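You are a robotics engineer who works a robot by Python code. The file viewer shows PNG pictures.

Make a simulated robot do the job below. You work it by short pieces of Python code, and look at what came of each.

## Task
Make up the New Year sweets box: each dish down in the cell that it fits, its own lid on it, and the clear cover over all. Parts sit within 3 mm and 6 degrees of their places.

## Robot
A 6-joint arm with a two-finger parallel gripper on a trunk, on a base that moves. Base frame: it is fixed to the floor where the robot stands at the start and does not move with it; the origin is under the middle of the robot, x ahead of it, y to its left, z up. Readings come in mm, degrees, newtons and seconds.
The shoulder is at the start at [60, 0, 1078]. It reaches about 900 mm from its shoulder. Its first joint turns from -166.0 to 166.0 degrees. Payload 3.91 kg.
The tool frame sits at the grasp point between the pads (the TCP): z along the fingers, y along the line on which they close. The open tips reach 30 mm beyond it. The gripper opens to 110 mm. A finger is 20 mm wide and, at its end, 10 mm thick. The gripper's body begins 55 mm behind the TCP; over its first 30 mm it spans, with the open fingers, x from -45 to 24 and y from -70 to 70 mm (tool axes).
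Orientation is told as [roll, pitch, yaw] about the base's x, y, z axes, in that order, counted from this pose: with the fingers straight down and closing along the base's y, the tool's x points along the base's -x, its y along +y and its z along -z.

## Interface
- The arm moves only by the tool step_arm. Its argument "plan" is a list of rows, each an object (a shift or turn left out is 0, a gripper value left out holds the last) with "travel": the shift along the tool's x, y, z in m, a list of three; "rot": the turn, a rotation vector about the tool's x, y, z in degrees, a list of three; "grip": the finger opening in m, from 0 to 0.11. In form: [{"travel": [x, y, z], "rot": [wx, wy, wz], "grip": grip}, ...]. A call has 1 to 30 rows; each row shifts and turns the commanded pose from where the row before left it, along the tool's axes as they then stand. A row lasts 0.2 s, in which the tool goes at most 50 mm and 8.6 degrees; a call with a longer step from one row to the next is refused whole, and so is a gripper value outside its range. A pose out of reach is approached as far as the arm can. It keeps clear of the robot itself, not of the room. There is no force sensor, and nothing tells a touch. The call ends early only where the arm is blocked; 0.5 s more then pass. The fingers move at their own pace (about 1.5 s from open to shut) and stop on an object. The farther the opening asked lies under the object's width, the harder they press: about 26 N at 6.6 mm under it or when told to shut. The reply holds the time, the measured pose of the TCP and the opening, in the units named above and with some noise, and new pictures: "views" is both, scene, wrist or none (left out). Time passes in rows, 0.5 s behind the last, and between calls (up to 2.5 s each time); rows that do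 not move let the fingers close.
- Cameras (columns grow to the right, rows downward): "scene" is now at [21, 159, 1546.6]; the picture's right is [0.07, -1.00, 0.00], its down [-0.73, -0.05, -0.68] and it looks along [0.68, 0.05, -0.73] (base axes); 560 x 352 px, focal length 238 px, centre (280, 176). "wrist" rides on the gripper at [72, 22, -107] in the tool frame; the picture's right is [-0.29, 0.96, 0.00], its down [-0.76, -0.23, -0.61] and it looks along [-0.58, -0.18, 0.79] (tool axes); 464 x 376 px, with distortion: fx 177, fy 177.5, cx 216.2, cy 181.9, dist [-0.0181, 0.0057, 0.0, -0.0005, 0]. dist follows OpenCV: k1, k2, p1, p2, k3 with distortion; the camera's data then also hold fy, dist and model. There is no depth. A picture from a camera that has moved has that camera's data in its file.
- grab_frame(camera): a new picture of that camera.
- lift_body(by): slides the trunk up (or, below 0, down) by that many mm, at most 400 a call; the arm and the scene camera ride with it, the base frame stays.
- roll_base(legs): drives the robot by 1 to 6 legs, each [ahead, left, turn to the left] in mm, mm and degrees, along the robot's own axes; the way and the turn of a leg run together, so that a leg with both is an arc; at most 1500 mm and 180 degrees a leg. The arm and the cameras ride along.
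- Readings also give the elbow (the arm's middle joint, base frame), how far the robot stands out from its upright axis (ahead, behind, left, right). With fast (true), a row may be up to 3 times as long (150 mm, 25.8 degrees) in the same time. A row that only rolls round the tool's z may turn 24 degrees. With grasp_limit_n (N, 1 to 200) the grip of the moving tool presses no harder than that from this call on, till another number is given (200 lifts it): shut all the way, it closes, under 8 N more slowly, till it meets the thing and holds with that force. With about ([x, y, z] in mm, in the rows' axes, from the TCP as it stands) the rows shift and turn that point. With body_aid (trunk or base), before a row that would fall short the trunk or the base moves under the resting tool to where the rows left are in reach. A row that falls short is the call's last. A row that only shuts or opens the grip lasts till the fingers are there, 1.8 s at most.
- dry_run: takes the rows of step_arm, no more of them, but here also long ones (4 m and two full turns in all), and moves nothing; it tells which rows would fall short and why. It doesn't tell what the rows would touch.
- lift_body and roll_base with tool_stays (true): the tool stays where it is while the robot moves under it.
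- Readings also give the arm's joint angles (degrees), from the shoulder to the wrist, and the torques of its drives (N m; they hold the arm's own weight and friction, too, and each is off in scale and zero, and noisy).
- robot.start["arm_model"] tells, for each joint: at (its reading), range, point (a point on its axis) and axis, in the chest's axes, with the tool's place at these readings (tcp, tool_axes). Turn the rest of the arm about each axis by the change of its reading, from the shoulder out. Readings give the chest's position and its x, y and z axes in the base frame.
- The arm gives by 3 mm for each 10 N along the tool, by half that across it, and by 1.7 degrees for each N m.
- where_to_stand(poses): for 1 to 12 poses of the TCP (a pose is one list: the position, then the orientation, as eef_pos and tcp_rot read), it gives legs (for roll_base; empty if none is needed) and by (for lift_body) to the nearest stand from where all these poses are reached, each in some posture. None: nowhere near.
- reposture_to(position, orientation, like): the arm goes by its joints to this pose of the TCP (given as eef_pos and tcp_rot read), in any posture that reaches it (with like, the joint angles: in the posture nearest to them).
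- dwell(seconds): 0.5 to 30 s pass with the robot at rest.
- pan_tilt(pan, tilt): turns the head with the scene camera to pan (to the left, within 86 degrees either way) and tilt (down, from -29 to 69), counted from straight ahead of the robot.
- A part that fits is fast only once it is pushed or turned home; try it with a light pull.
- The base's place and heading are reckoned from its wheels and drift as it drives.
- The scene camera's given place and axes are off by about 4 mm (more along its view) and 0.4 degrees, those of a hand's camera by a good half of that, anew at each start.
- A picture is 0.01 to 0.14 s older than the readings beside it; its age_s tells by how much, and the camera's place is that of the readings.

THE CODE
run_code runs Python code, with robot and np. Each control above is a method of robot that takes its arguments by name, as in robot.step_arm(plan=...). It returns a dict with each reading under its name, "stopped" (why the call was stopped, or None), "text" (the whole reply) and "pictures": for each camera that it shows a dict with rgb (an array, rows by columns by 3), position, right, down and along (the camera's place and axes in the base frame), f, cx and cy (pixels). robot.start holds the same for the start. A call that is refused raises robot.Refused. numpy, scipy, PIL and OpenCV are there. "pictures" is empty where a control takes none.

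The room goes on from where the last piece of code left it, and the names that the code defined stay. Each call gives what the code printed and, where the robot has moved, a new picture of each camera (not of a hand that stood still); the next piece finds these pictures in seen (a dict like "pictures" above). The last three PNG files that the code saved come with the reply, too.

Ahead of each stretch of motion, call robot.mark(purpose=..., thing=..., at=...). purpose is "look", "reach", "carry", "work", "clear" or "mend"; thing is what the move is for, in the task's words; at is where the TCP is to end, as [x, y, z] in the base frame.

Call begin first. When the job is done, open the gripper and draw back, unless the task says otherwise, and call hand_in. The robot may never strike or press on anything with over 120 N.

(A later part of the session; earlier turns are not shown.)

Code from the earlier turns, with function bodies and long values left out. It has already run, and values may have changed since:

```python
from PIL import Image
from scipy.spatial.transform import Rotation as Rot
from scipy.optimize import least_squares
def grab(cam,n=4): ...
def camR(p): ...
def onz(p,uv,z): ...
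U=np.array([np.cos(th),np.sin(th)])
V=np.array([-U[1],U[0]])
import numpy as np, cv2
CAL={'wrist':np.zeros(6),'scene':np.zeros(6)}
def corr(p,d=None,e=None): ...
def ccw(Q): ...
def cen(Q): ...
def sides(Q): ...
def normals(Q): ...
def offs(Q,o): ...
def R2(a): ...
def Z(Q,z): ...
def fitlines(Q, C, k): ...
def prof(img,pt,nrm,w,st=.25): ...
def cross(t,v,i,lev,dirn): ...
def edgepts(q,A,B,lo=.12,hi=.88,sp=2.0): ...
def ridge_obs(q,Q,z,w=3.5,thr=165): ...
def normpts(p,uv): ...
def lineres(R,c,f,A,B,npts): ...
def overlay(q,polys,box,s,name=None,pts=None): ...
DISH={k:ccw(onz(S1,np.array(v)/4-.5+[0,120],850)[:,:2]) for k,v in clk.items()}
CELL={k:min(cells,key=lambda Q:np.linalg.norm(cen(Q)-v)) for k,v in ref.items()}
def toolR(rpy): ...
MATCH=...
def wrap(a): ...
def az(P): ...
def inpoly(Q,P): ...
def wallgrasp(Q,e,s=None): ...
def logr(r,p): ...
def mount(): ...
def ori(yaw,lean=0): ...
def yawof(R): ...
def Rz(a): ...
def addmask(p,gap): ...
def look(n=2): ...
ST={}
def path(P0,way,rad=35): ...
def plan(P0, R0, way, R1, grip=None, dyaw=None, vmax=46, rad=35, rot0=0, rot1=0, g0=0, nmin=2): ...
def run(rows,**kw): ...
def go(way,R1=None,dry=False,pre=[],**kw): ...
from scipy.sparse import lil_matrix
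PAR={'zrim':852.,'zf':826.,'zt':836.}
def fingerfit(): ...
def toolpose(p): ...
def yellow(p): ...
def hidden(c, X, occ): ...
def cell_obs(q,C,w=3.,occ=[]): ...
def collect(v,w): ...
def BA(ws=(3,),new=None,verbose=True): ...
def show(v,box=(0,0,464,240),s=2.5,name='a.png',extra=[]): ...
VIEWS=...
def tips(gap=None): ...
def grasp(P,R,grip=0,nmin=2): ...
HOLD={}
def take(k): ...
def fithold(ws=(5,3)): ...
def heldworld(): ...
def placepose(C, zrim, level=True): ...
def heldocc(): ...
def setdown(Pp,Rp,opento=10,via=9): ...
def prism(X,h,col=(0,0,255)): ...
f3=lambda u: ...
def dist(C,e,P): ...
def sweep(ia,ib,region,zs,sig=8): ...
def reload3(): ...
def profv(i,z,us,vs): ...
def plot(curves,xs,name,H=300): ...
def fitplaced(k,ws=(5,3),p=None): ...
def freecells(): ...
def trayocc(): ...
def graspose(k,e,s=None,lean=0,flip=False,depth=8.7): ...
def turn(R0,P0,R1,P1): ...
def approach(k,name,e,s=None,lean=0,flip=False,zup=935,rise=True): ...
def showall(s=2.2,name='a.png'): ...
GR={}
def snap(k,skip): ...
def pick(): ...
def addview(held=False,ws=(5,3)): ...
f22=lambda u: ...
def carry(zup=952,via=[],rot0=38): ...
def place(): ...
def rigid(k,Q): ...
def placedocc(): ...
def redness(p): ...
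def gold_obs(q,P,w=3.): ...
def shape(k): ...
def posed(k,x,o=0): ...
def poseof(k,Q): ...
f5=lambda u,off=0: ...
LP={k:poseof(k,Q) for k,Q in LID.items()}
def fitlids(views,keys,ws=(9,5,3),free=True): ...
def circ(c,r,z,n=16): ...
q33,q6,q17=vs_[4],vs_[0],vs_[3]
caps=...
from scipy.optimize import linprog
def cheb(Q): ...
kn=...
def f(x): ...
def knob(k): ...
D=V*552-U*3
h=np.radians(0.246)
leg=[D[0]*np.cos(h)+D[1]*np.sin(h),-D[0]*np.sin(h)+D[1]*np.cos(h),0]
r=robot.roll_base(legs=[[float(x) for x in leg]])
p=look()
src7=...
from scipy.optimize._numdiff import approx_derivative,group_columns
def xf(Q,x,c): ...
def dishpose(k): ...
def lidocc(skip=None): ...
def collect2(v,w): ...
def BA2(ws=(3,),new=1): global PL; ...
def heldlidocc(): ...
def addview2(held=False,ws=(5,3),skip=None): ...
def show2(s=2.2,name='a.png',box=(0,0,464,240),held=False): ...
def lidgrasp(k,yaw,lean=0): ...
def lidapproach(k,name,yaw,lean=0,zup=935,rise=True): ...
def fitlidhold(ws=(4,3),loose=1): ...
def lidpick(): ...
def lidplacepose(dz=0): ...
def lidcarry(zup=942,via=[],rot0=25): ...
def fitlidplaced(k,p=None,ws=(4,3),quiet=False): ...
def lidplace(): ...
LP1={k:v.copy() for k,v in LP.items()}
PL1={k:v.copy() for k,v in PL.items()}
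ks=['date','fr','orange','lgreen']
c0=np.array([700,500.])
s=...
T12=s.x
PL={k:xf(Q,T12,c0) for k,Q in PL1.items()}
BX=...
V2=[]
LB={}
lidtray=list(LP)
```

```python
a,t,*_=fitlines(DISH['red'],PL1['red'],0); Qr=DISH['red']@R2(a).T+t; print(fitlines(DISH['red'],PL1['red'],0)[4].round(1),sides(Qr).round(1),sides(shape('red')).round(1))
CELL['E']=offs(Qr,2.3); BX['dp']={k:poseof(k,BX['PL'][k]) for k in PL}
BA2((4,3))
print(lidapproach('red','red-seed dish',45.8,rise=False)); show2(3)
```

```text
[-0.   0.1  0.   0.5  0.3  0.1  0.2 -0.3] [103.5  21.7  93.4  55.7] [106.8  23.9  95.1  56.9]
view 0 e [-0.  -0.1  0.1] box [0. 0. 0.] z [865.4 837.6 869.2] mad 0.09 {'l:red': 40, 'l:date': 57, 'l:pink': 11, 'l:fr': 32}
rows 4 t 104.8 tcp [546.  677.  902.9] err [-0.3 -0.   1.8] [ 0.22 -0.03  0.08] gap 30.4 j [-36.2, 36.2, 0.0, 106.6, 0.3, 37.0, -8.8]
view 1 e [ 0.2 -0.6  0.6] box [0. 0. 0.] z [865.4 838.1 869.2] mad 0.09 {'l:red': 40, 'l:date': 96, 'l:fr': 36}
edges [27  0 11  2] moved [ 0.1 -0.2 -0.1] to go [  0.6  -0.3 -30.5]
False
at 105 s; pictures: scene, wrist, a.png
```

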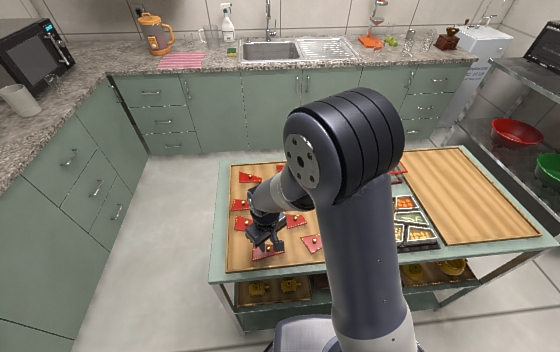

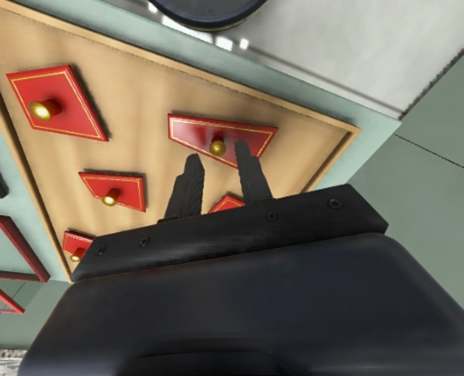

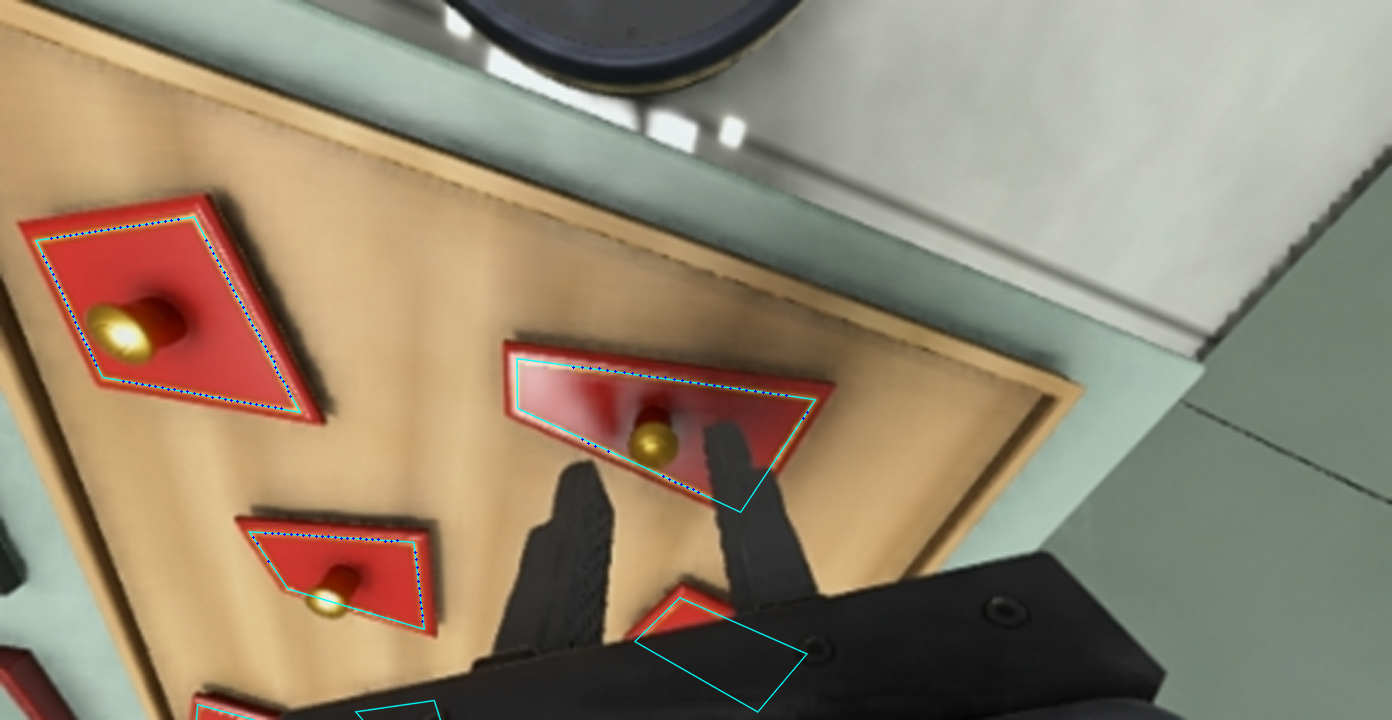

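```python
ok=lidpick(); a=show2(2.2,None,held=True)
if ok: print(lidcarry())
Image.fromarray(np.vstack([a,show2(2.2,None,held=True)])).save('a.png')
```

```text
t 106.7 tcp [546.8 677.3 872.9] err [0.4 0.5 1.2] gap 14.7 [-0.34, -14.83, -0.41, -3.16, -0.18, 0.16, -0.04]
view 2 e [ 0.1 -0.4  0.1] box [0. 0. 0.] z [865.4 838.2 869.2] mad 0.06 {'l:date': 74, 'l:fr': 33}
in hand [ 1.43 -0.24 -0.18  0.01 -0.06  2.78] n [24  1  7  8] mad 0.17
rows 15 t 110.3 tcp [626.2 397.2 917.6] err [ 0.1  0.1 -0.7] [-0.15  0.11  0.09] gap 14.7 j [9.5, 34.9, 0.0, 104.3, -0.1, 41.2, 42.3]
in hand [ 1.3  -0.25 -0.21 -0.05 -0.02  2.37] n [25  7  6  8] mad 0.11
view 3 e [-0.  -0.1  0.2] box [-0.18  0.64  0.19] z [865.6 838.2 869.2] mad 0.06 {'p:pink': 17, 'p:date': 41}
in hand [ 1.3  -0.25 -0.21 -0.05 -0.02  2.37] n [25  7  6  8] mad 0.11
to go [ -0.7   0.5 -14.1] [ 0.1 -0.1 -0.3] gaps [-0.   0.1  0.   0.5  0.2  0.1  0.2 -0.3]
True
at 110 s; pictures: scene, wrist, a.png
```

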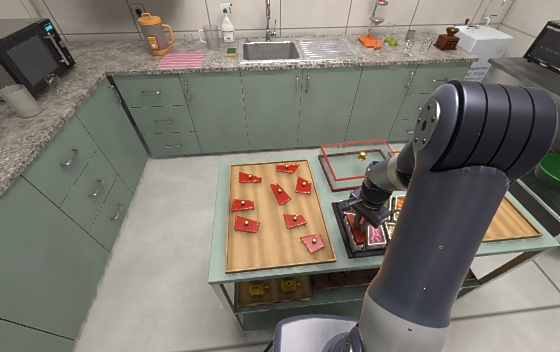

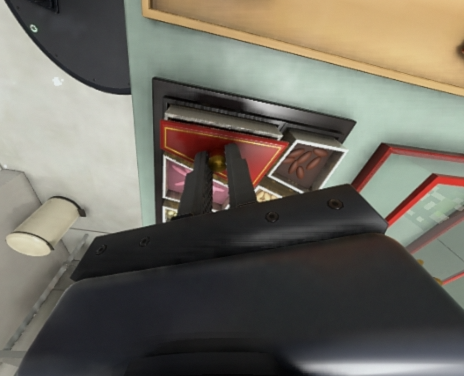

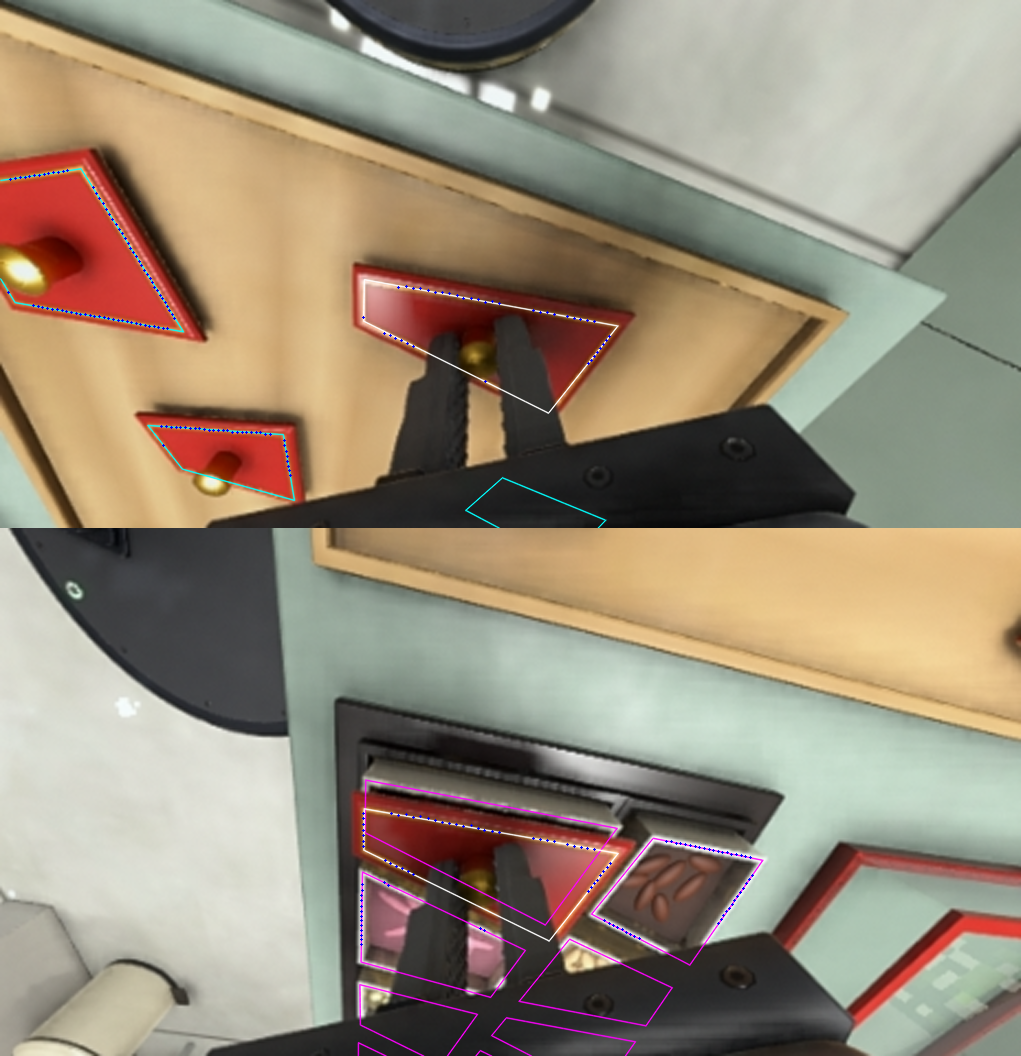

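```python
lidplace(); a=show2(2.2,None)
print(lidapproach('pink','pink-sweets dish',-45,zup=938))
Image.fromarray(np.vstack([a,show2(2.2,None)])).save('a.png')
```

```text
rows 6 t 111.8 tcp [627.  398.  904.4] err [1.5 0.4 1.1] gap 25.6 [0.0, -13.56, -0.4, -2.95, -0.07, 0.18, -0.01]
view 4 e [-0.5 -0.4  0.3] box [0.38 0.71 0.17] z [865.7 838.2 870.6] mad 0.07 {'p:pink': 17, 'p:date': 40, 'b:red': 37}
red lid on dish: shift, height over rim, turn [-0.6 -0.3  5.1 -0.8 -0.9  0.3] n [18  7 11  3] mad 0.10
rows 11 t 114.4 tcp [630.2 761.1 900.4] err [-1.1 -0.4 -1.3] [-0.14  0.23 -0.29] gap 29.4 j [-38.1, 48.1, 0.0, 82.2, 0.1, 49.8, 84.3]
view 5 e [ 0.4 -0.5 -0.1] box [0.38 0.71 0.17] z [865.7 838.3 870.6] mad 0.08 {'l:pink': 32, 'l:nut': 56, 'l:green': 17}
edges [ 7 10 15  0] moved [ 0.5 -1.1 -1.6] to go [  1.4  -1.3 -28.3]
True
at 114 s; pictures: scene, wrist, a.png
```

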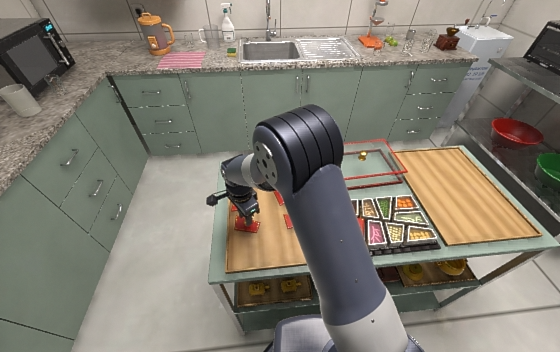

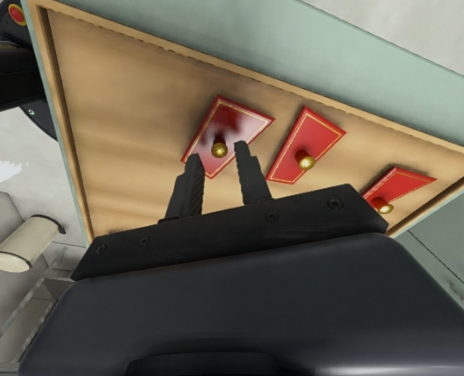

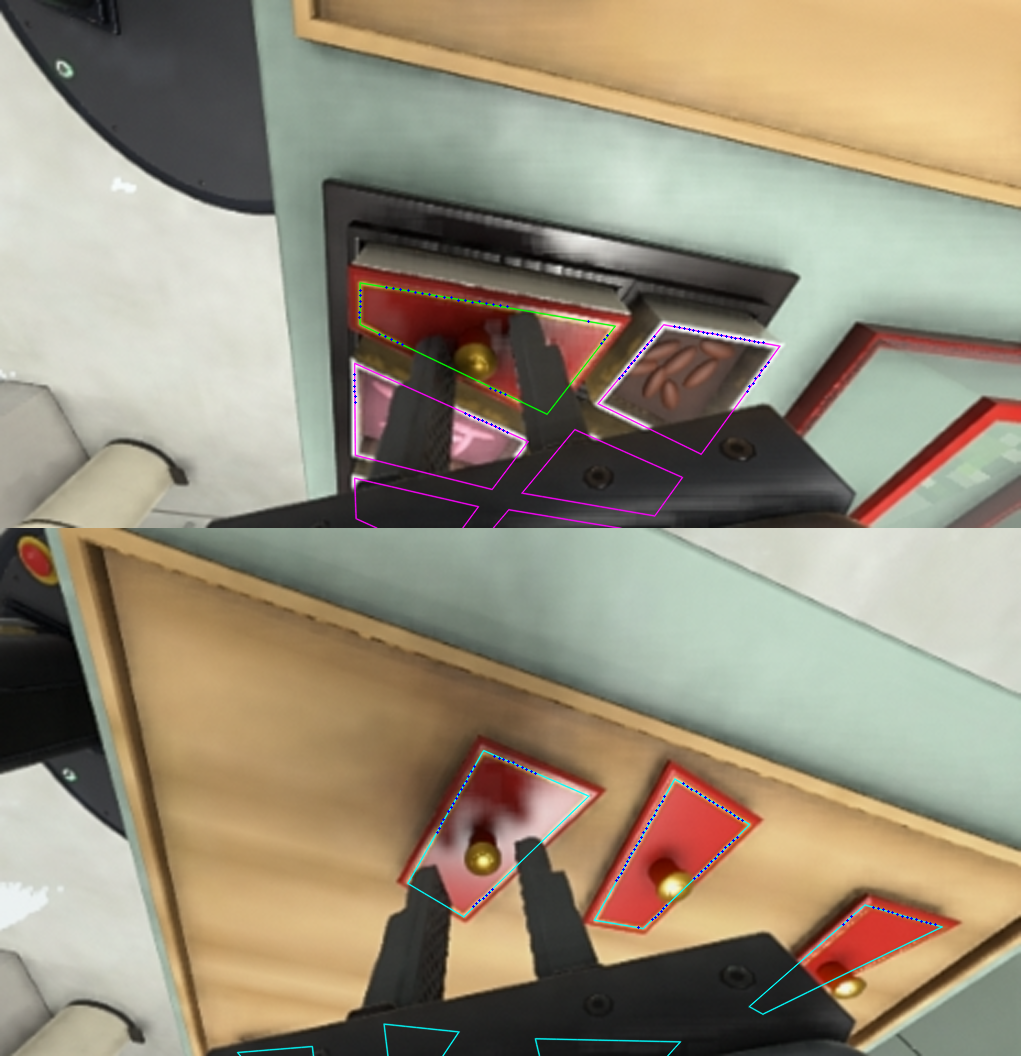

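```python
def lidplace():
    k=GR['k']; Pp,Rp,g=lidplacepose(-.6); setdown(Pp,Rp,opento=26,via=8); LB[k]=dishpose(k); addview2(ws=(3,)); fitlidplaced(k)
BX['z0'][2]=870.3
ok=lidpick()
if ok: print(lidcarry())
show2(2.6,held=True); fitlidplaced('red');
```

```text
t 115.9 tcp [631.  760.3 870.2] err [-0.7 -0.1 -1.6] gap 14.4 [0.07, -18.98, -0.56, -4.89, 0.01, 0.14, -0.04]
view 6 e [ 0.6  0.7 -0.4] box [0.38 0.71 0.17] z [865.7 838.2 870.9] mad 0.11 {'l:nut': 58, 'l:green': 23}
in hand [ 0.03 -0.26  0.04  0.01  0.04 -1.3 ] n [ 2 15 12  0] mad 0.24
rows 15 t 119.5 tcp [628.7 334.8 919.9] err [ 1.  -3.   1.2] [-0.23  0.16 -0.07] gap 14.4 j [18.1, 36.0, 0.0, 101.4, -0.1, 42.7, -65.5]
in hand [-0.14 -0.29  0.2   0.1   0.05 -1.27] n [ 6 24 14  0] mad 0.17
view 7 e [ 0.1  0.4 -0.8] box [0.58 0.85 0.11] z [865.5 838.2 870.5] mad 0.10 {'p:green': 62, 'p:fr': 96, 'p:fl': 80, 'p:lgreen': 84, 'p:orange': 78, 'l:date': 18, 'b:red': 31}
in hand [-0.14 -0.28  0.2   0.1   0.05 -1.27] n [ 6 24 14  0] mad 0.17
to go [ -0.6   2.9 -17.3] [ 0.2 -0.1  0. ] gaps [ 0.  -0.2  0.  -0.5  0.1 -0.8  0.2 -0.6]
True
red lid on dish: shift, height over rim, turn [-1.  -0.   3.8  0.2  0.1 -0.8] n [16  6 13  0] mad 0.05
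at 119 s; pictures: scene, wrist, a.png
```

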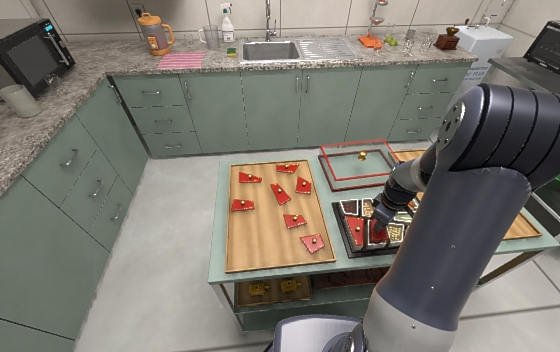

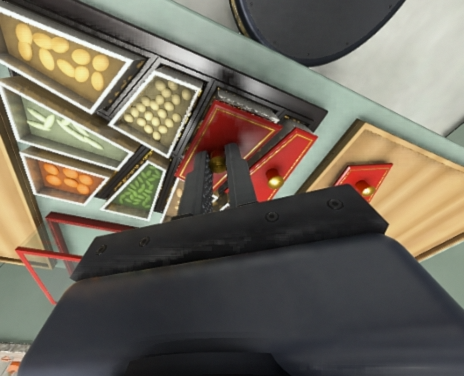

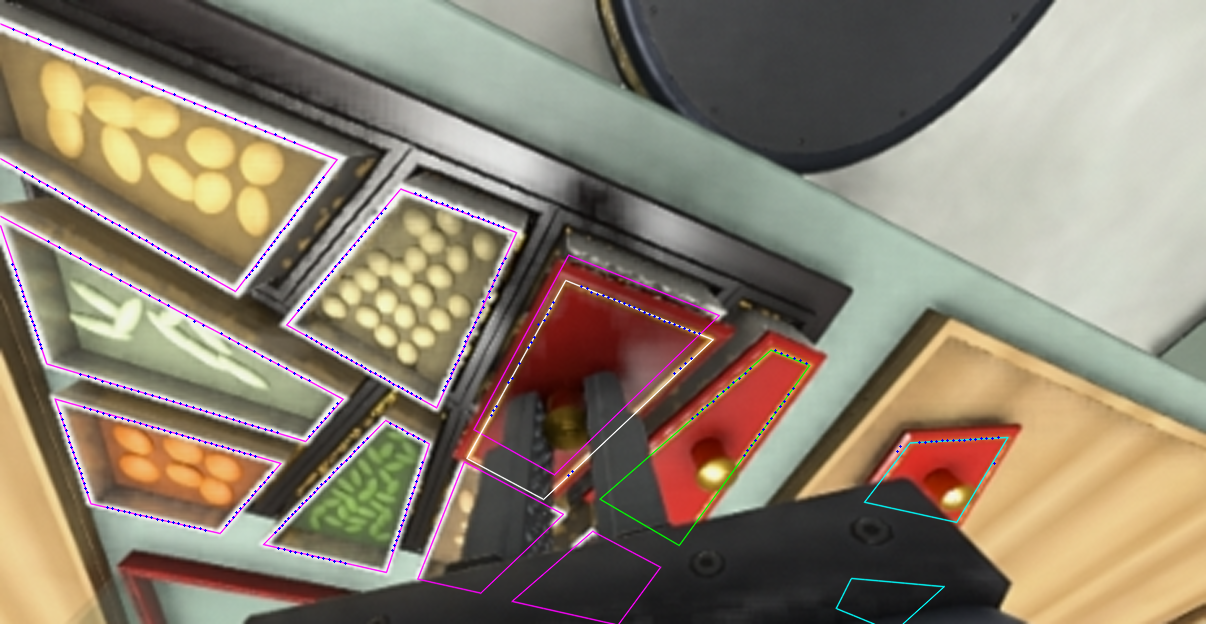

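```python
lidplace()
if lidapproach('date','date dish',50,zup=938):
    if lidpick(): print(lidcarry())
show2(2.4,held=ST['gap']<20);
```

```text
rows 6 t 120.9 tcp [625.2 340.1 903.5] err [-2.6  2.3  0.7] gap 24.2 [0.42, -13.79, -0.49, -6.07, -0.33, -1.08, -0.03]
view 8 e [-0.3  0.5 -1. ] box [0.5  0.92 0.06] z [865.1 838.2 870.3] mad 0.11 {'p:green': 49, 'p:fr': 103, 'p:fl': 63, 'p:lgreen': 62, 'p:orange': 75, 'l:date': 6, 'b:red': 27, 'b:pink': 47}
pink lid on dish: shift, height over rim, turn [ 0.8 -0.7  5.3 -0.3 -0.6  0. ] n [12 24 16  0] mad 0.09
rows 7 t 122.7 tcp [589.1 530.5 899.4] err [ 1.4 -1.8 -2.3] [-0.02 -0.18  0.12] gap 30.3 j [-12.1, 34.4, 0.0, 111.2, 0.0, 34.1, -37.0]
view 9 e [-0.1 -0.1  0.8] box [0.77 1.11 0.08] z [865.2 838.4 870.4] mad 0.13 {'p:date': 74, 'l:date': 53, 'l:fr': 3, 'b:red': 88}
edges [20 13 14  6] moved [-0.5 -0.2 -0. ] to go [ -2.4   1.6 -26.8]
t 124.3 tcp [586.  532.7 872.2] err [-1.1  0.6  0.3] gap 14.5 [0.35, -14.23, -0.33, -2.8, -0.12, 0.11, -0.05]
view 10 e [ 0.   0.1 -0.2] box [0.78 1.1  0.08] z [865.2 838.4 870.3] mad 0.06 {'p:date': 59, 'b:red': 44}
in hand [ 0.56  0.94  0.08 -0.02 -0.03  0.72] n [23 12  3  4] mad 0.15
rows 17 t 128.2 tcp [724.  411.3 919.5] err [3.2 1.8 0.1] [-0.13 -0.26  0.18] gap 14.5 j [6.1, 44.3, 0.0, 85.4, -0.4, 50.1, 58.4]
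in hand [ 0.26  1.11 -0.13  0.03  0.04 -0.68] n [23 12  2  4] mad 0.24
view 11 e [-0.1 -0.1 -0.4] box [0.77 1.06 0.07] z [865.2 838.4 870.2] mad 0.16 {'p:fr': 14, 'b:red': 74, 'b:pink': 50}
in hand [ 0.32  1.15 -0.14  0.04  0.03 -0.98] n [23 12  2  4] mad 0.29
to go [ -3.4  -2.1 -15.6] [ 0.1  0.2 -1.9] gaps [-0.1  0.  -0.   0.  -0.   0.  -0.1  0. ]
True
at 128 s; pictures: scene, wrist, a.png
```

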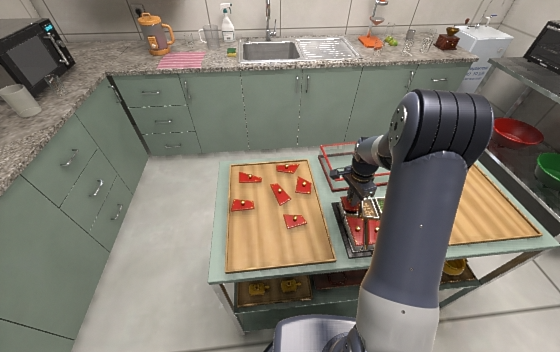

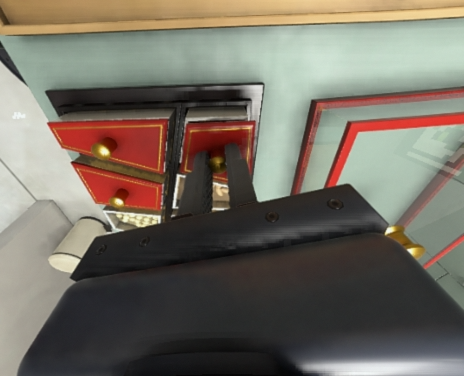

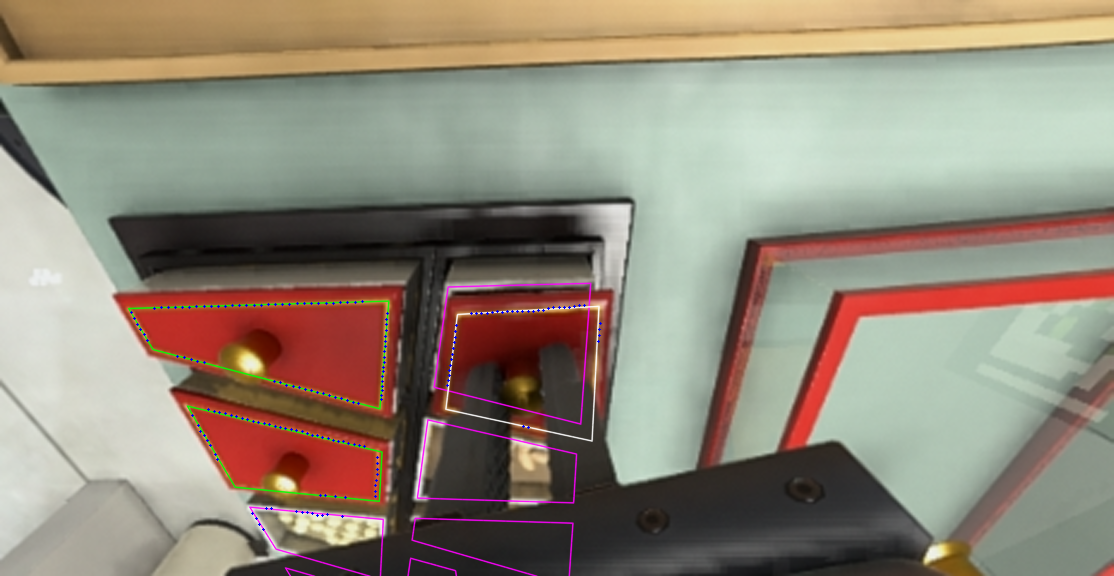

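```python
v=V2[8]; P_,R_=toolpose(v['p']); print(P_.round(1),yawof(R_),toolpose(V2[7]['p'])[0].round(1),posed('pink',LB['pink']).mean(0).round(1),dishpose('pink').round(1),LB['pink'].round(1))
a=overlay(corr(v['p']),[],(140,70,330,215),4.5); b=overlay(corr(ST['p']),[],(40,80,280,240),4.08)
Image.fromarray(np.hstack([a[:650],b[:650]])).save('a.png')
for k in('red','pink'):
    for i in (8,9,10,11): fitlidplaced(k,V2[i]['p'])
```

```text
[625.3 339.9 904.5] 48.72046351390406 [628.7 335.2 920.3] [628.8 337.3] [6.260e+02 3.383e+02 6.000e-01] [626.6 338.    0.7]
red lid on dish: shift, height over rim, turn [-1.   0.2  4.1 -0.1  0.4 -0.4] n [13  6  7  0] mad 0.05
red lid on dish: shift, height over rim, turn [-0.4 -1.   4.5  0.1 -0.7  0. ] n [30 14 18 29] mad 0.08
red lid on dish: shift, height over rim, turn [-0.1 -1.   4.4  0.4 -0.1 -0.5] n [30  0  0 14] mad 0.06
red lid on dish: shift, height over rim, turn [-0.1  0.   6.4  1.3 -0.7 -0.2] n [30  7 23 18] mad 0.04
pink lid on dish: shift, height over rim, turn [ 0.8 -0.7  5.3 -0.3 -0.6  0. ] n [12 24 16  0] mad 0.09
pink lid on dish: shift, height over rim, turn [-1.2 -0.9  3.8 -0.8 -1.1  1.1] n [30 11  7  8] mad 0.09
at 128 s; pictures: a.png
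```

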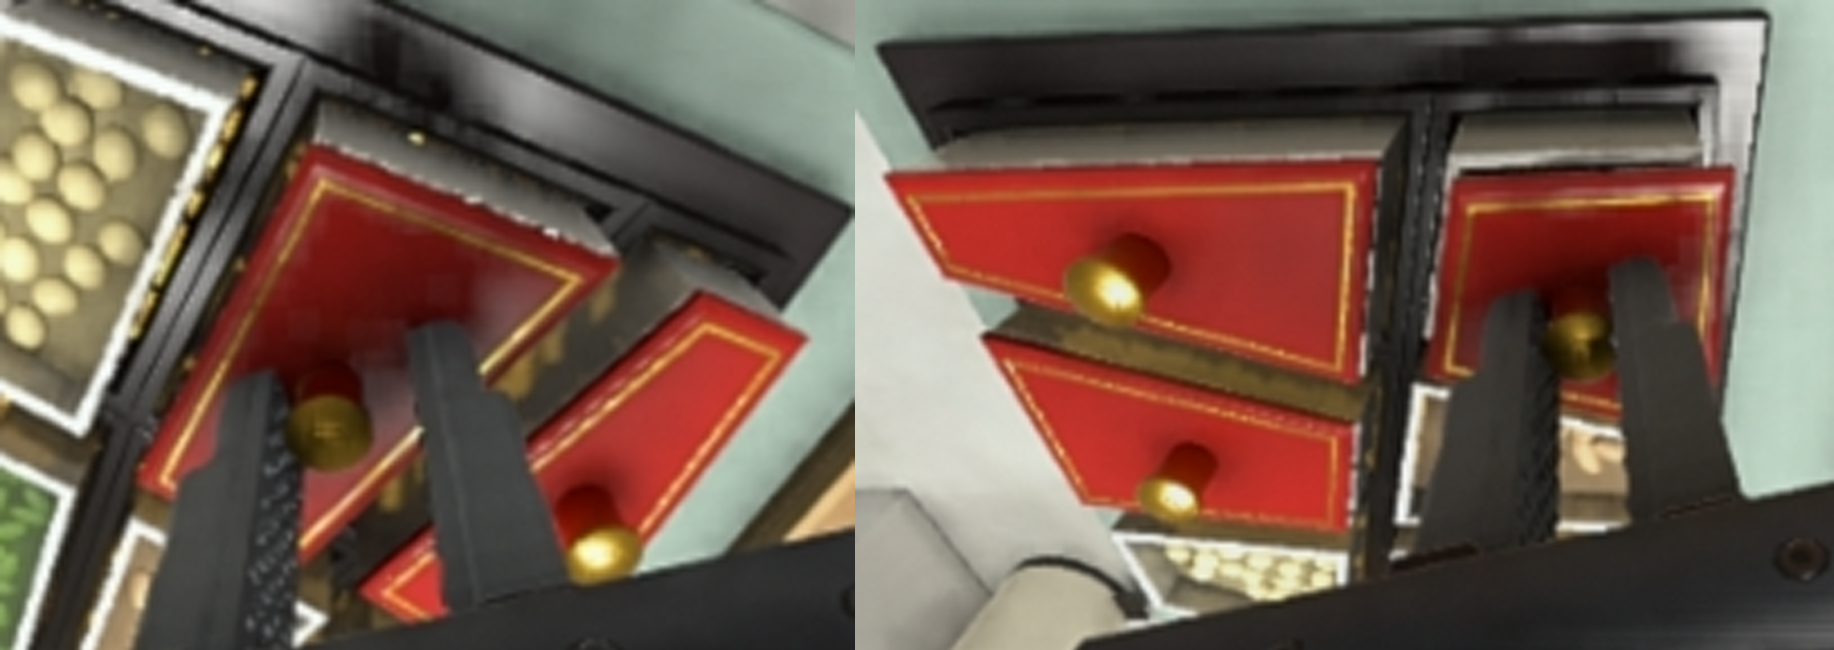

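```python
src7=src7.replace("d=(12-3.5-","d=(12-5.5-"); 
def lidgrasp(k,yaw,lean=0):
    R=ori(yaw,lean); c=np.r_[knob(k),PAR['zl']+14]
    d=(14-5.5-10*abs(np.sin(np.radians(lean))))/np.cos(np.radians(lean))
    return c+R[:,2]*(d-30),R
ims=[]
for i in(10,11):
    p=V2[i]['p']; P_,R_=toolpose(p)
    ims.append(overlay(corr(p),[(HOLD['X']@R_.T+P_,(0,255,255))],(170,110,270,195),8,pts=HOLD['pts'] if i==11 else None))
Image.fromarray(np.hstack(ims)).save('a.png')
```

```text
at 128 s; pictures: a.png
```

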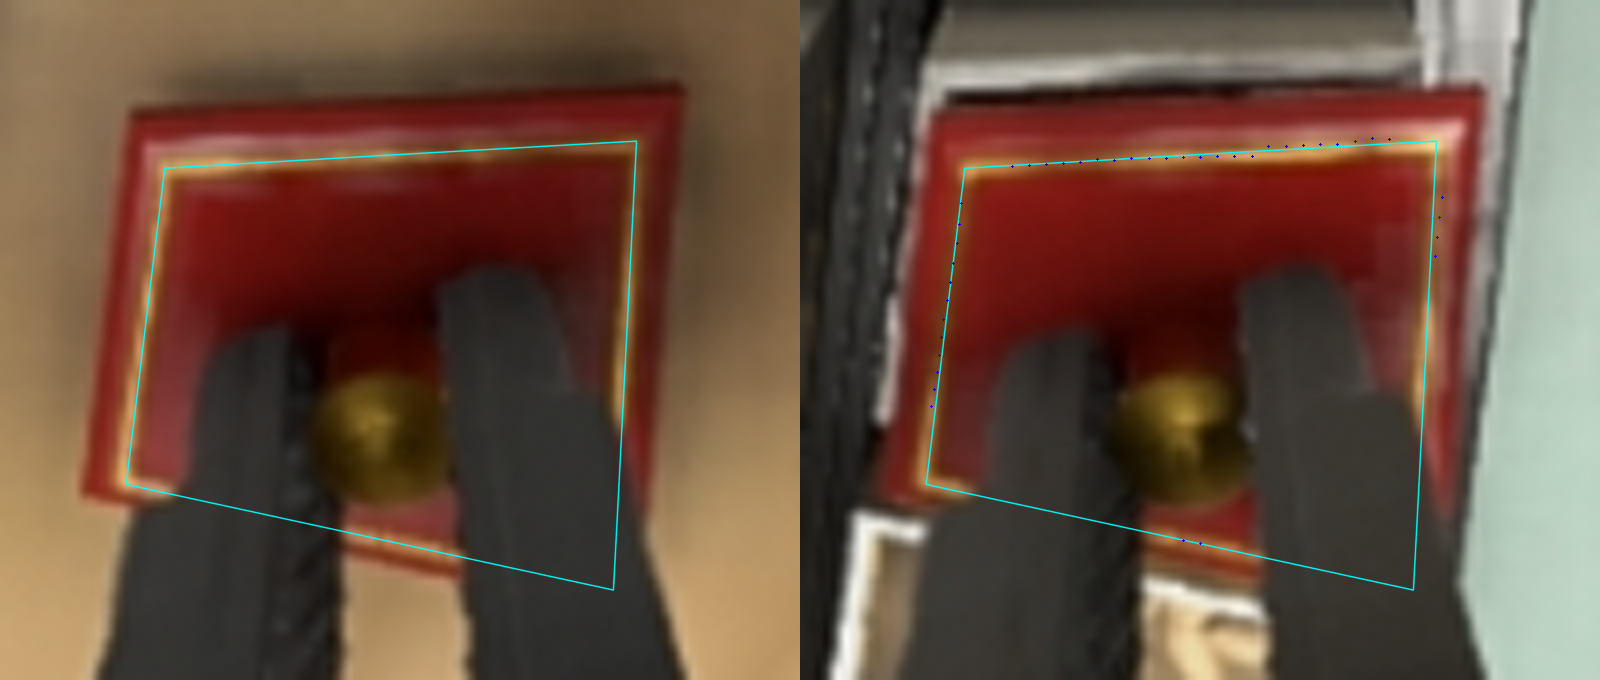

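```python
def gold_obs(q,P,w=3.):
    a=q['rgb']; Gd=a[...,1]-a[...,2]; out=[]
    for e in range(4):
        for X,uv,n in edgepts(q,P[e],P[(e+1)%4],.1,.9):
            d=np.linalg.norm(X-q['position']); k=int((1.9+.9*q['f']/d)/.25)
            t,v=prof(Gd,uv,n,w+4); _,rr=prof(a[...,0],uv,n,w+4); _,gg=prof(a[...,1],uv,n,w+4); vs=np.convolve(v,[.25,.5,.25],'same')
            idx=np.where(abs(t)<=w)[0]; idx=idx[(idx-k>=0)&(idx+k<len(t))]
            il=idx-k+np.array([v[i-k:i].argmin() for i in idx]); ir=idx+1+np.array([v[i+1:i+k+1].argmin() for i in idx]); L=v[il]; Rr=v[ir]
            red=(rr[il]>1.2*gg[il]+8)&(rr[ir]>1.2*gg[ir]+8)&(np.maximum(L,Rr)<22)
            sc=np.where(red,vs[idx]-np.maximum(L,Rr)-1.*abs(t[idx]),-99); j=sc.argmax()
            if sc[j]<10: continue
            i=idx[j]; lev=(v[i]+max(L[j],Rr[j]))/2; c0=cross(t,v,i,lev,-1); c1=cross(t,v,i,lev,1)
            if c0 is None or c1 is None: continue
            out.append((e,*(uv+n*(c0+c1)/2)))
    return np.array(out).reshape(-1,3)
BA2((3,),new=len(V2)); fitlidhold((3,3))
Pp,Rp,g=lidplacepose(); print((Pp-ST['P']).round(1),np.degrees(Rot.from_matrix(Rp@ST['R'].T).as_rotvec()).round(1))
for k in('red','pink'): fitlidplaced(k)
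overlay(corr(ST['p']),[(heldworld(),(0,255,255))],(170,110,270,195),6,'a.png',pts=HOLD['pts']);
```

```text
view 11 e [-0.3 -0.1 -0.2] box [0.72 1.   0.04] z [865.2 838.5 870.4] mad 0.16 {'p:fr': 14, 'b:red': 74, 'b:pink': 53}
in hand [ 0.01  0.86 -0.01  0.01  0.    0.02] n [23 12  0  4] mad 0.06
[ -3.1  -1.6 -15.1] [ 0.1  0.2 -0.9]
red lid on dish: shift, height over rim, turn [-0.2 -0.   6.5  1.3 -0.7 -0.1] n [30  7 22 18] mad 0.05
pink lid on dish: shift, height over rim, turn [-1.5 -1.   3.4  0.1 -0.6  0.4] n [30 14  1  8] mad 0.05
at 128 s; pictures: a.png
```

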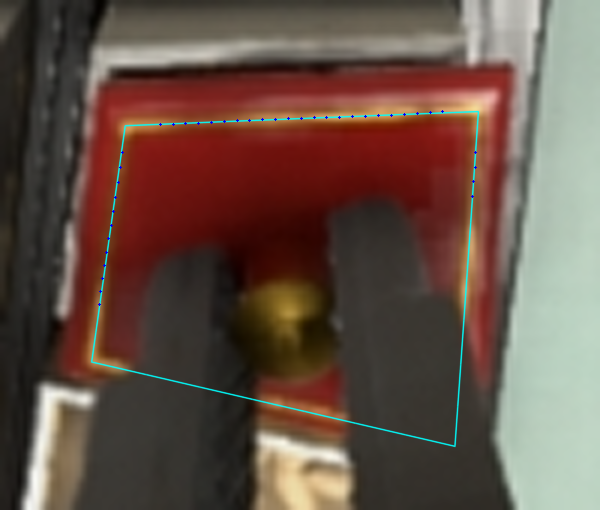

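```python
lidplace()
if lidapproach('nut','nut dish',-55,zup=940):
    if lidpick(): print(lidcarry())
show2(2.4,held=ST['gap']<20);
```

```text
rows 6 t 130.2 tcp [720.5 411.  904.6] err [-0.   1.1  0.7] gap 25.5 [-0.37, -18.16, -0.69, -4.75, 0.02, 0.11, -0.06]
view 12 e [-0.4 -0.1  0.5] box [0.72 1.04 0.04] z [865.3 838.5 870.4] mad 0.10 {'p:nut': 11, 'b:red': 65, 'b:pink': 46, 'b:date': 36}
date lid on dish: shift, height over rim, turn [ 0.5  0.9  4.5  0.3  0.9 -0.1] n [23  7  9  4] mad 0.04
rows 11 t 133.4 tcp [712.  790.1 903.4] err [-0.8  1.2 -0.6] [ 0.12  0.07 -0.16] gap 29.8 j [-35.0, 57.6, 0.0, 62.1, 0.2, 60.3, 91.0]
view 13 e [-0.3  0.2  0.5] box [0.72 1.03 0.04] z [865.3 838.4 870.4] mad 0.06 {'l:nut': 37, 'l:green': 35}
edges [ 2 18 17  0] moved [ 0.3  0.3 -0. ] to go [  1.3  -0.3 -29.2]
at 133 s; pictures: scene, wrist, a.png
```

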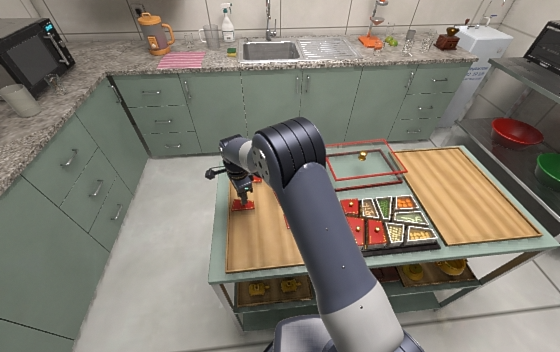

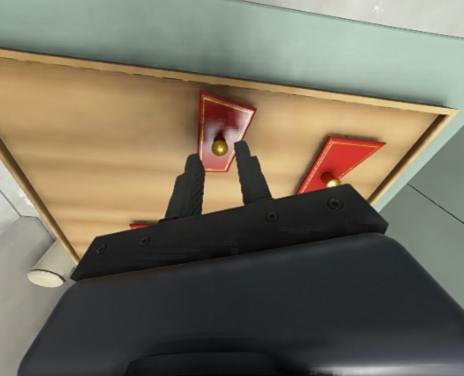

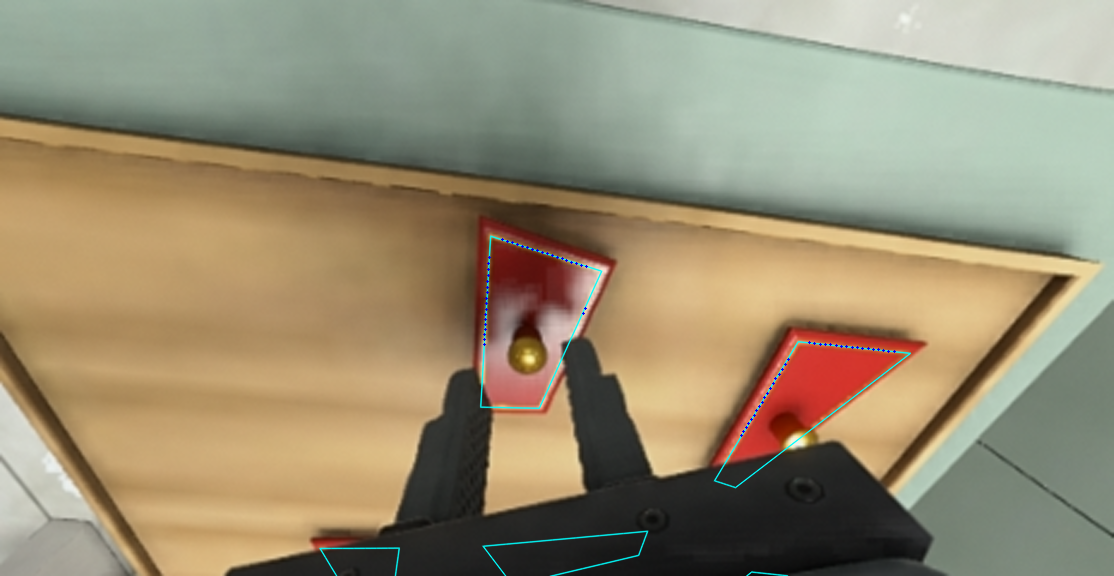

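```python
if lidpick(): print(lidcarry())
show2(2.4,held=ST['gap']<20);
```

```text
t 135.1 tcp [714.2 788.9 874.9] err [ 1.1 -0.3  1. ] gap 14.2 [-0.06, -23.36, -0.66, -6.02, -0.08, 0.08, -0.04]
view 14 e [-0.3 -0.3  0.2] box [0.72 1.02 0.04] z [865.3 838.4 870.4] mad 0.05 {'l:green': 28}
in hand [-0.04 -0.24 -0.   -0.01 -0.   -0.08] n [ 0 22 13  0] mad 0.06
rows 15 t 138.6 tcp [722.2 343.2 923.3] err [-1.9 -2.1  1.8] [-0.38 -0.23 -0.16] gap 14.2 j [14.0, 45.0, 0.0, 83.2, -0.6, 51.4, -42.8]
in hand [-0.11 -0.22 -0.07 -0.02 -0.01 -0.01] n [ 5 22 13  2] mad 0.05
view 15 e [-0.8 -0.5 -0. ] box [0.78 1.11 0.07] z [865.3 838.4 870.5] mad 0.12 {'p:green': 81, 'p:fr': 52, 'p:fl': 19, 'p:lgreen': 84, 'p:orange': 88, 'b:red': 55, 'b:pink': 46, 'b:date': 56}
in hand [-0.11 -0.22 -0.07 -0.02 -0.01 -0.01] n [ 5 22 13  2] mad 0.05
to go [  2.2   3.2 -16.4] [0.4 0.2 0.3] gaps [ 0.3 -0.1  0.3  0.1  0.2  0.3  0.1  0. ]
True
at 139 s; pictures: scene, wrist, a.png
```

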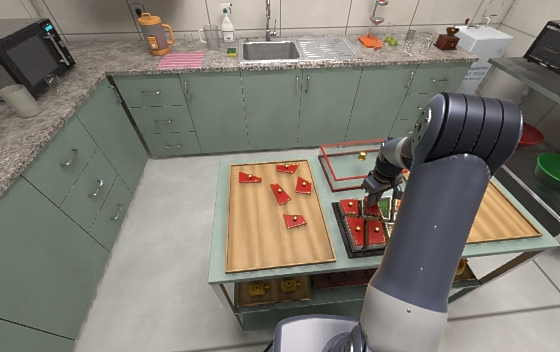

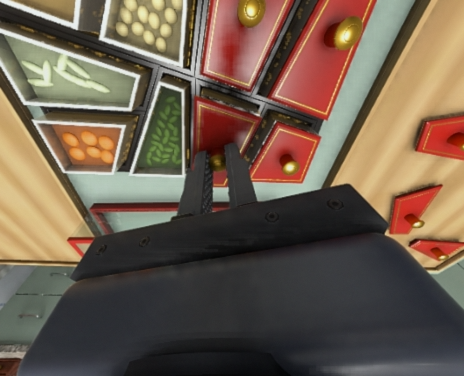

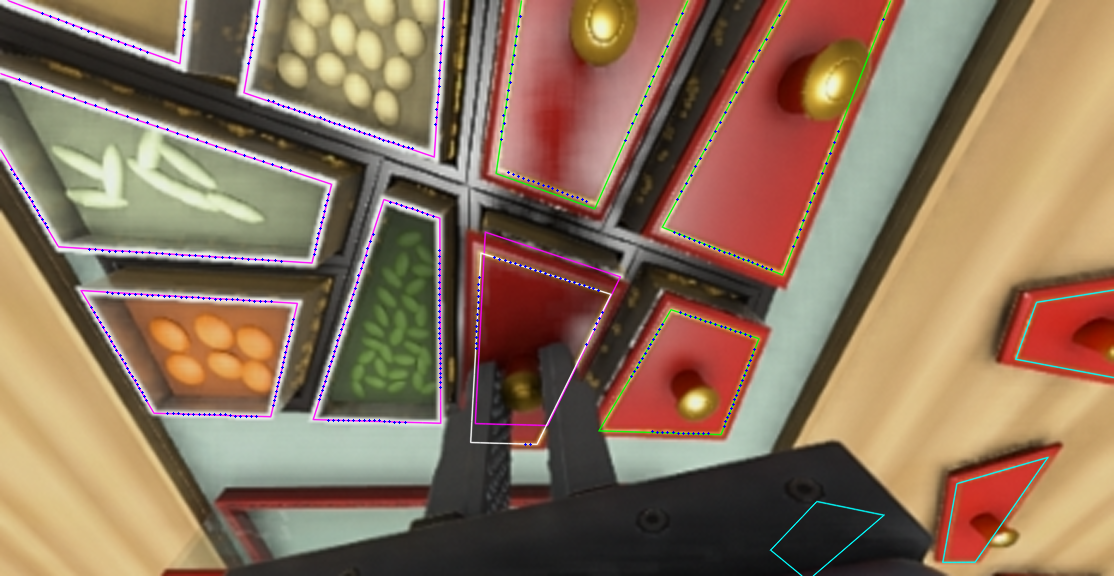

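```python
def lidapproach(k,name,yaw,lean=0,zup=942,rise=True):
    GR.update(k=k,name='lid of the '+name,a=(k,yaw,lean)); G,R=lidgrasp(*GR['a']); old=LP[k].copy()
    robot.mark(purpose='reach',thing=GR['name'],at=G.round(1).tolist())
    way=[np.r_[ST['P'][:2],zup],np.r_[G[:2],zup],G+[0,0,29]]
    go(way,R,grip=30,g0=12,rot0=16,dyaw=turn(ST['R'],ST['P'],R,G),rad=16)
    addview2(ws=(6,3)); G,R=lidgrasp(*GR['a']); o=V2[-1]['obs'].get(('l',k)); n=np.bincount(o[0],minlength=4) if o else np.zeros(4)
    print('edges',n,'moved',(LP[k]-old).round(1),'to go',(G-ST['P']).round(1))
    return (n>=6).sum()>=2 and n.sum()>=25 and np.abs(LP[k]-old).max()<3
lidplace()
if lidapproach('green','green-seed dish',30,lean=-10):
    if lidpick(): print(lidcarry(954))
show2(2.4,held=ST['gap']<20);
```

```text
rows 6 t 140.0 tcp [723.8 345.9 906.3] err [-0.4  0.5  0.3] gap 25.6 [0.07, -19.22, -0.19, -6.02, -0.11, 0.18, -0.02]
view 16 e [-0.1 -0.3  0.3] box [0.77 1.08 0.08] z [865.3 838.4 870.5] mad 0.11 {'p:green': 80, 'p:fr': 46, 'p:fl': 5, 'p:lgreen': 65, 'p:orange': 94, 'b:red': 54, 'b:pink': 46, 'b:date': 37, 'b:nut': 51}
nut lid on dish: shift, height over rim, turn [-0.2  0.4  5.4  1.4  0.1  0.5] n [ 9 22 14  5] mad 0.04
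rows 13 t 143.0 tcp [840.3 784.3 904.4] err [-1.8 -0.4  0.2] [0.02 0.38 0.11] gap 30.6 j [-28.3, 69.3, 0.0, 38.2, 0.4, 62.6, -0.9]
view 17 e [ 0.2  0.1 -0.1] box [0.77 1.08 0.08] z [865.3 838.3 870.5] mad 0.05 {'l:green': 39, 'l:fl': 43, 'l:lgreen': 29}
edges [30  3  0  6] moved [ 0.1 -0.1 -0.1] to go [  1.9   0.2 -29.4]
t 144.4 tcp [843.2 785.2 876.5] err [1.1 0.5 1.4] gap 14.4 [0.24, -26.08, -0.33, -6.83, -0.09, -0.13, -0.03]
view 18 e [-0.1 -0.8  0.3] box [0.77 1.09 0.08] z [865.4 838.4 870.5] mad 0.07 {'l:fl': 45, 'l:lgreen': 25}
in hand [-0.1  -0.5  -0.04  0.    0.   -0.07] n [30  3  0  6] mad 0.04
rows 16 t 148.4 tcp [728.6 295.1 922.7] err [0.8 3.3 0. ] [0.32 0.18 0.16] gap 14.4 j [16.5, 44.9, 0.0, 84.4, -10.7, 44.1, 52.4]
in hand [-0.13 -0.47  0.05 -0.    0.01  0.02] n [30  4  2  6] mad 0.03
view 19 e [ 0.4 -0.7  0.4] box [0.73 1.06 0.08] z [865.4 838.4 870.6] mad 0.13 {'p:fr': 85, 'p:fl': 66, 'p:lgreen': 22, 'b:pink': 83, 'b:nut': 95}
in hand [-0.13 -0.47  0.05 -0.    0.01  0.02] n [30  4  2  6] mad 0.03
to go [ -1.3  -3.5 -14.2] [-0.3 -0.2 -0.1] gaps [-0.3  0.  -0.   0.1  0.1 -0.  -0.2 -0.2]
True
at 148 s; pictures: scene, wrist, a.png
```

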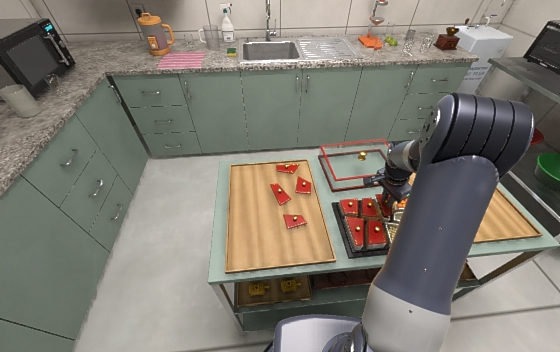

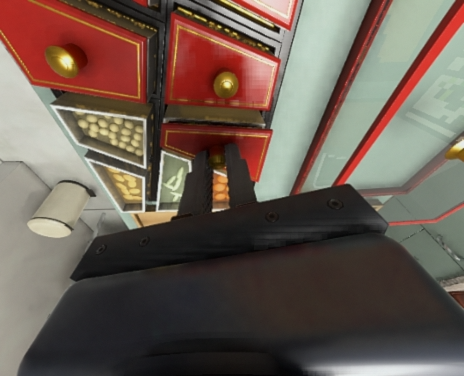

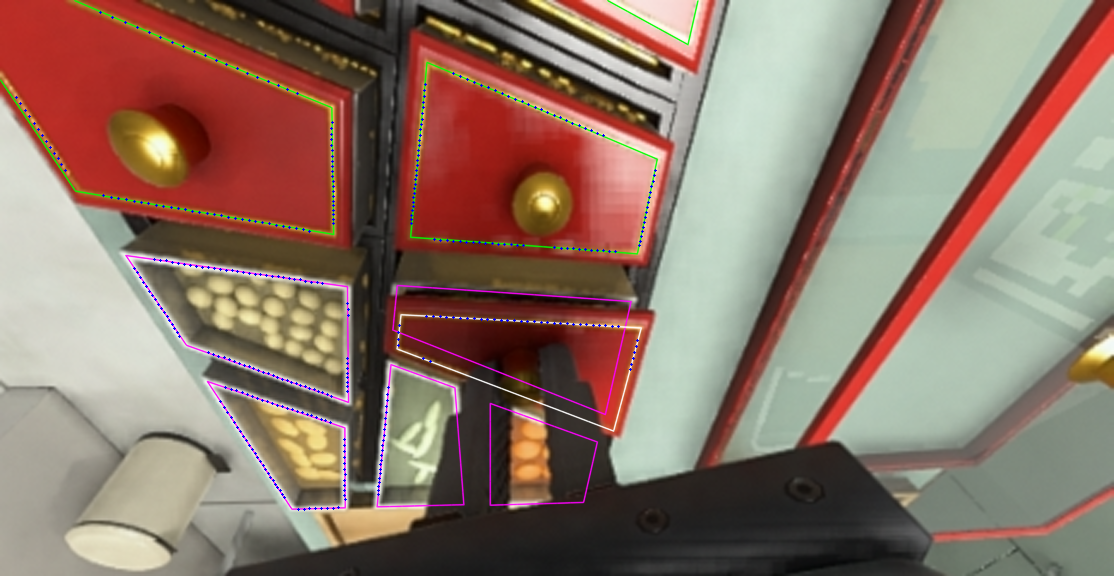

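```python
lidplace()
if lidapproach('orange','orange-sweets dish',-55,zup=948):
    if lidpick(): print(lidcarry(956))
show2(2.4,held=ST['gap']<20);
```

```text
rows 6 t 150.1 tcp [728.5 292.5 907.1] err [ 0.9  0.7 -0.1] gap 26.3 [-0.23, -19.23, -0.43, -5.77, -0.21, 0.03, -0.09]
view 20 e [-0.9 -0.3 -0.3] box [0.82 1.05 0.08] z [865.4 838.5 870.6] mad 0.10 {'p:fr': 95, 'p:fl': 60, 'p:lgreen': 12, 'p:orange': 10, 'b:pink': 68, 'b:nut': 95, 'b:green': 35}
green lid on dish: shift, height over rim, turn [-0.1 -0.   4.4  0.4 -0.2 -0.3] n [29  5  4  0] mad 0.04
rows 10 t 153.3 tcp [823.8 570.2 902.7] err [-0.8 -1.  -0.3] [ 0.15 -0.02 -0.08] gap 30.5 j [-10.3, 59.5, 0.0, 58.3, 0.1, 62.1, 66.3]
view 21 e [-0.9  0.3  0.5] box [0.84 1.05 0.08] z [865.4 838.5 870.6] mad 0.05 {'l:fr': 39, 'l:orange': 49, 'l:fl': 46, 'l:lgreen': 38, 'b:date': 7}
edges [ 0 30 19  0] moved [ 0.6 -0.6 -2.2] to go [  2.1   1.2 -28.5]
t 155.0 tcp [826.  569.6 874.5] err [ 0.8 -1.   0.5] gap 14.4 [0.24, -23.75, -0.3, -6.49, -0.06, 0.08, -0.06]
view 22 e [ 0.  -0.2 -0.5] box [0.82 1.02 0.08] z [865.4 838.4 870.6] mad 0.05 {'l:fr': 37, 'l:fl': 46, 'l:lgreen': 37, 'b:date': 9}
in hand [-0.14 -0.12  0.04  0.03  0.01 -0.08] n [ 2 25 21  0] mad 0.05
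rows 16 t 159.5 tcp [758.8 209.8 922.8] err [-2.3 -1.3  0.8] [-0.07 -0.05  0.13] gap 14.4 j [26.5, 55.0, 0.0, 63.6, -0.2, 61.2, -75.2]
in hand [-0.17 -0.1   0.04  0.03  0.03 -0.02] n [ 4 25 21  1] mad 0.06
view 23 e [-1.2 -0.5  0.3] box [0.81 1.1  0.07] z [865.5 838.5 870.6] mad 0.14 {'p:fr': 82, 'p:fl': 38, 'p:lgreen': 90, 'b:red': 25, 'b:pink': 49, 'b:date': 7, 'b:nut': 26, 'b:green': 41}
in hand [-0.17 -0.1   0.04  0.03  0.03 -0.02] n [ 4 25 21  1] mad 0.06
to go [  1.7   2.4 -15.3] [ 0.   0.1 -0. ] gaps [ 0.1 -0.   0.3 -0.   0.2  0.1  0.   0. ]
True
at 160 s; pictures: scene, wrist, a.png
```

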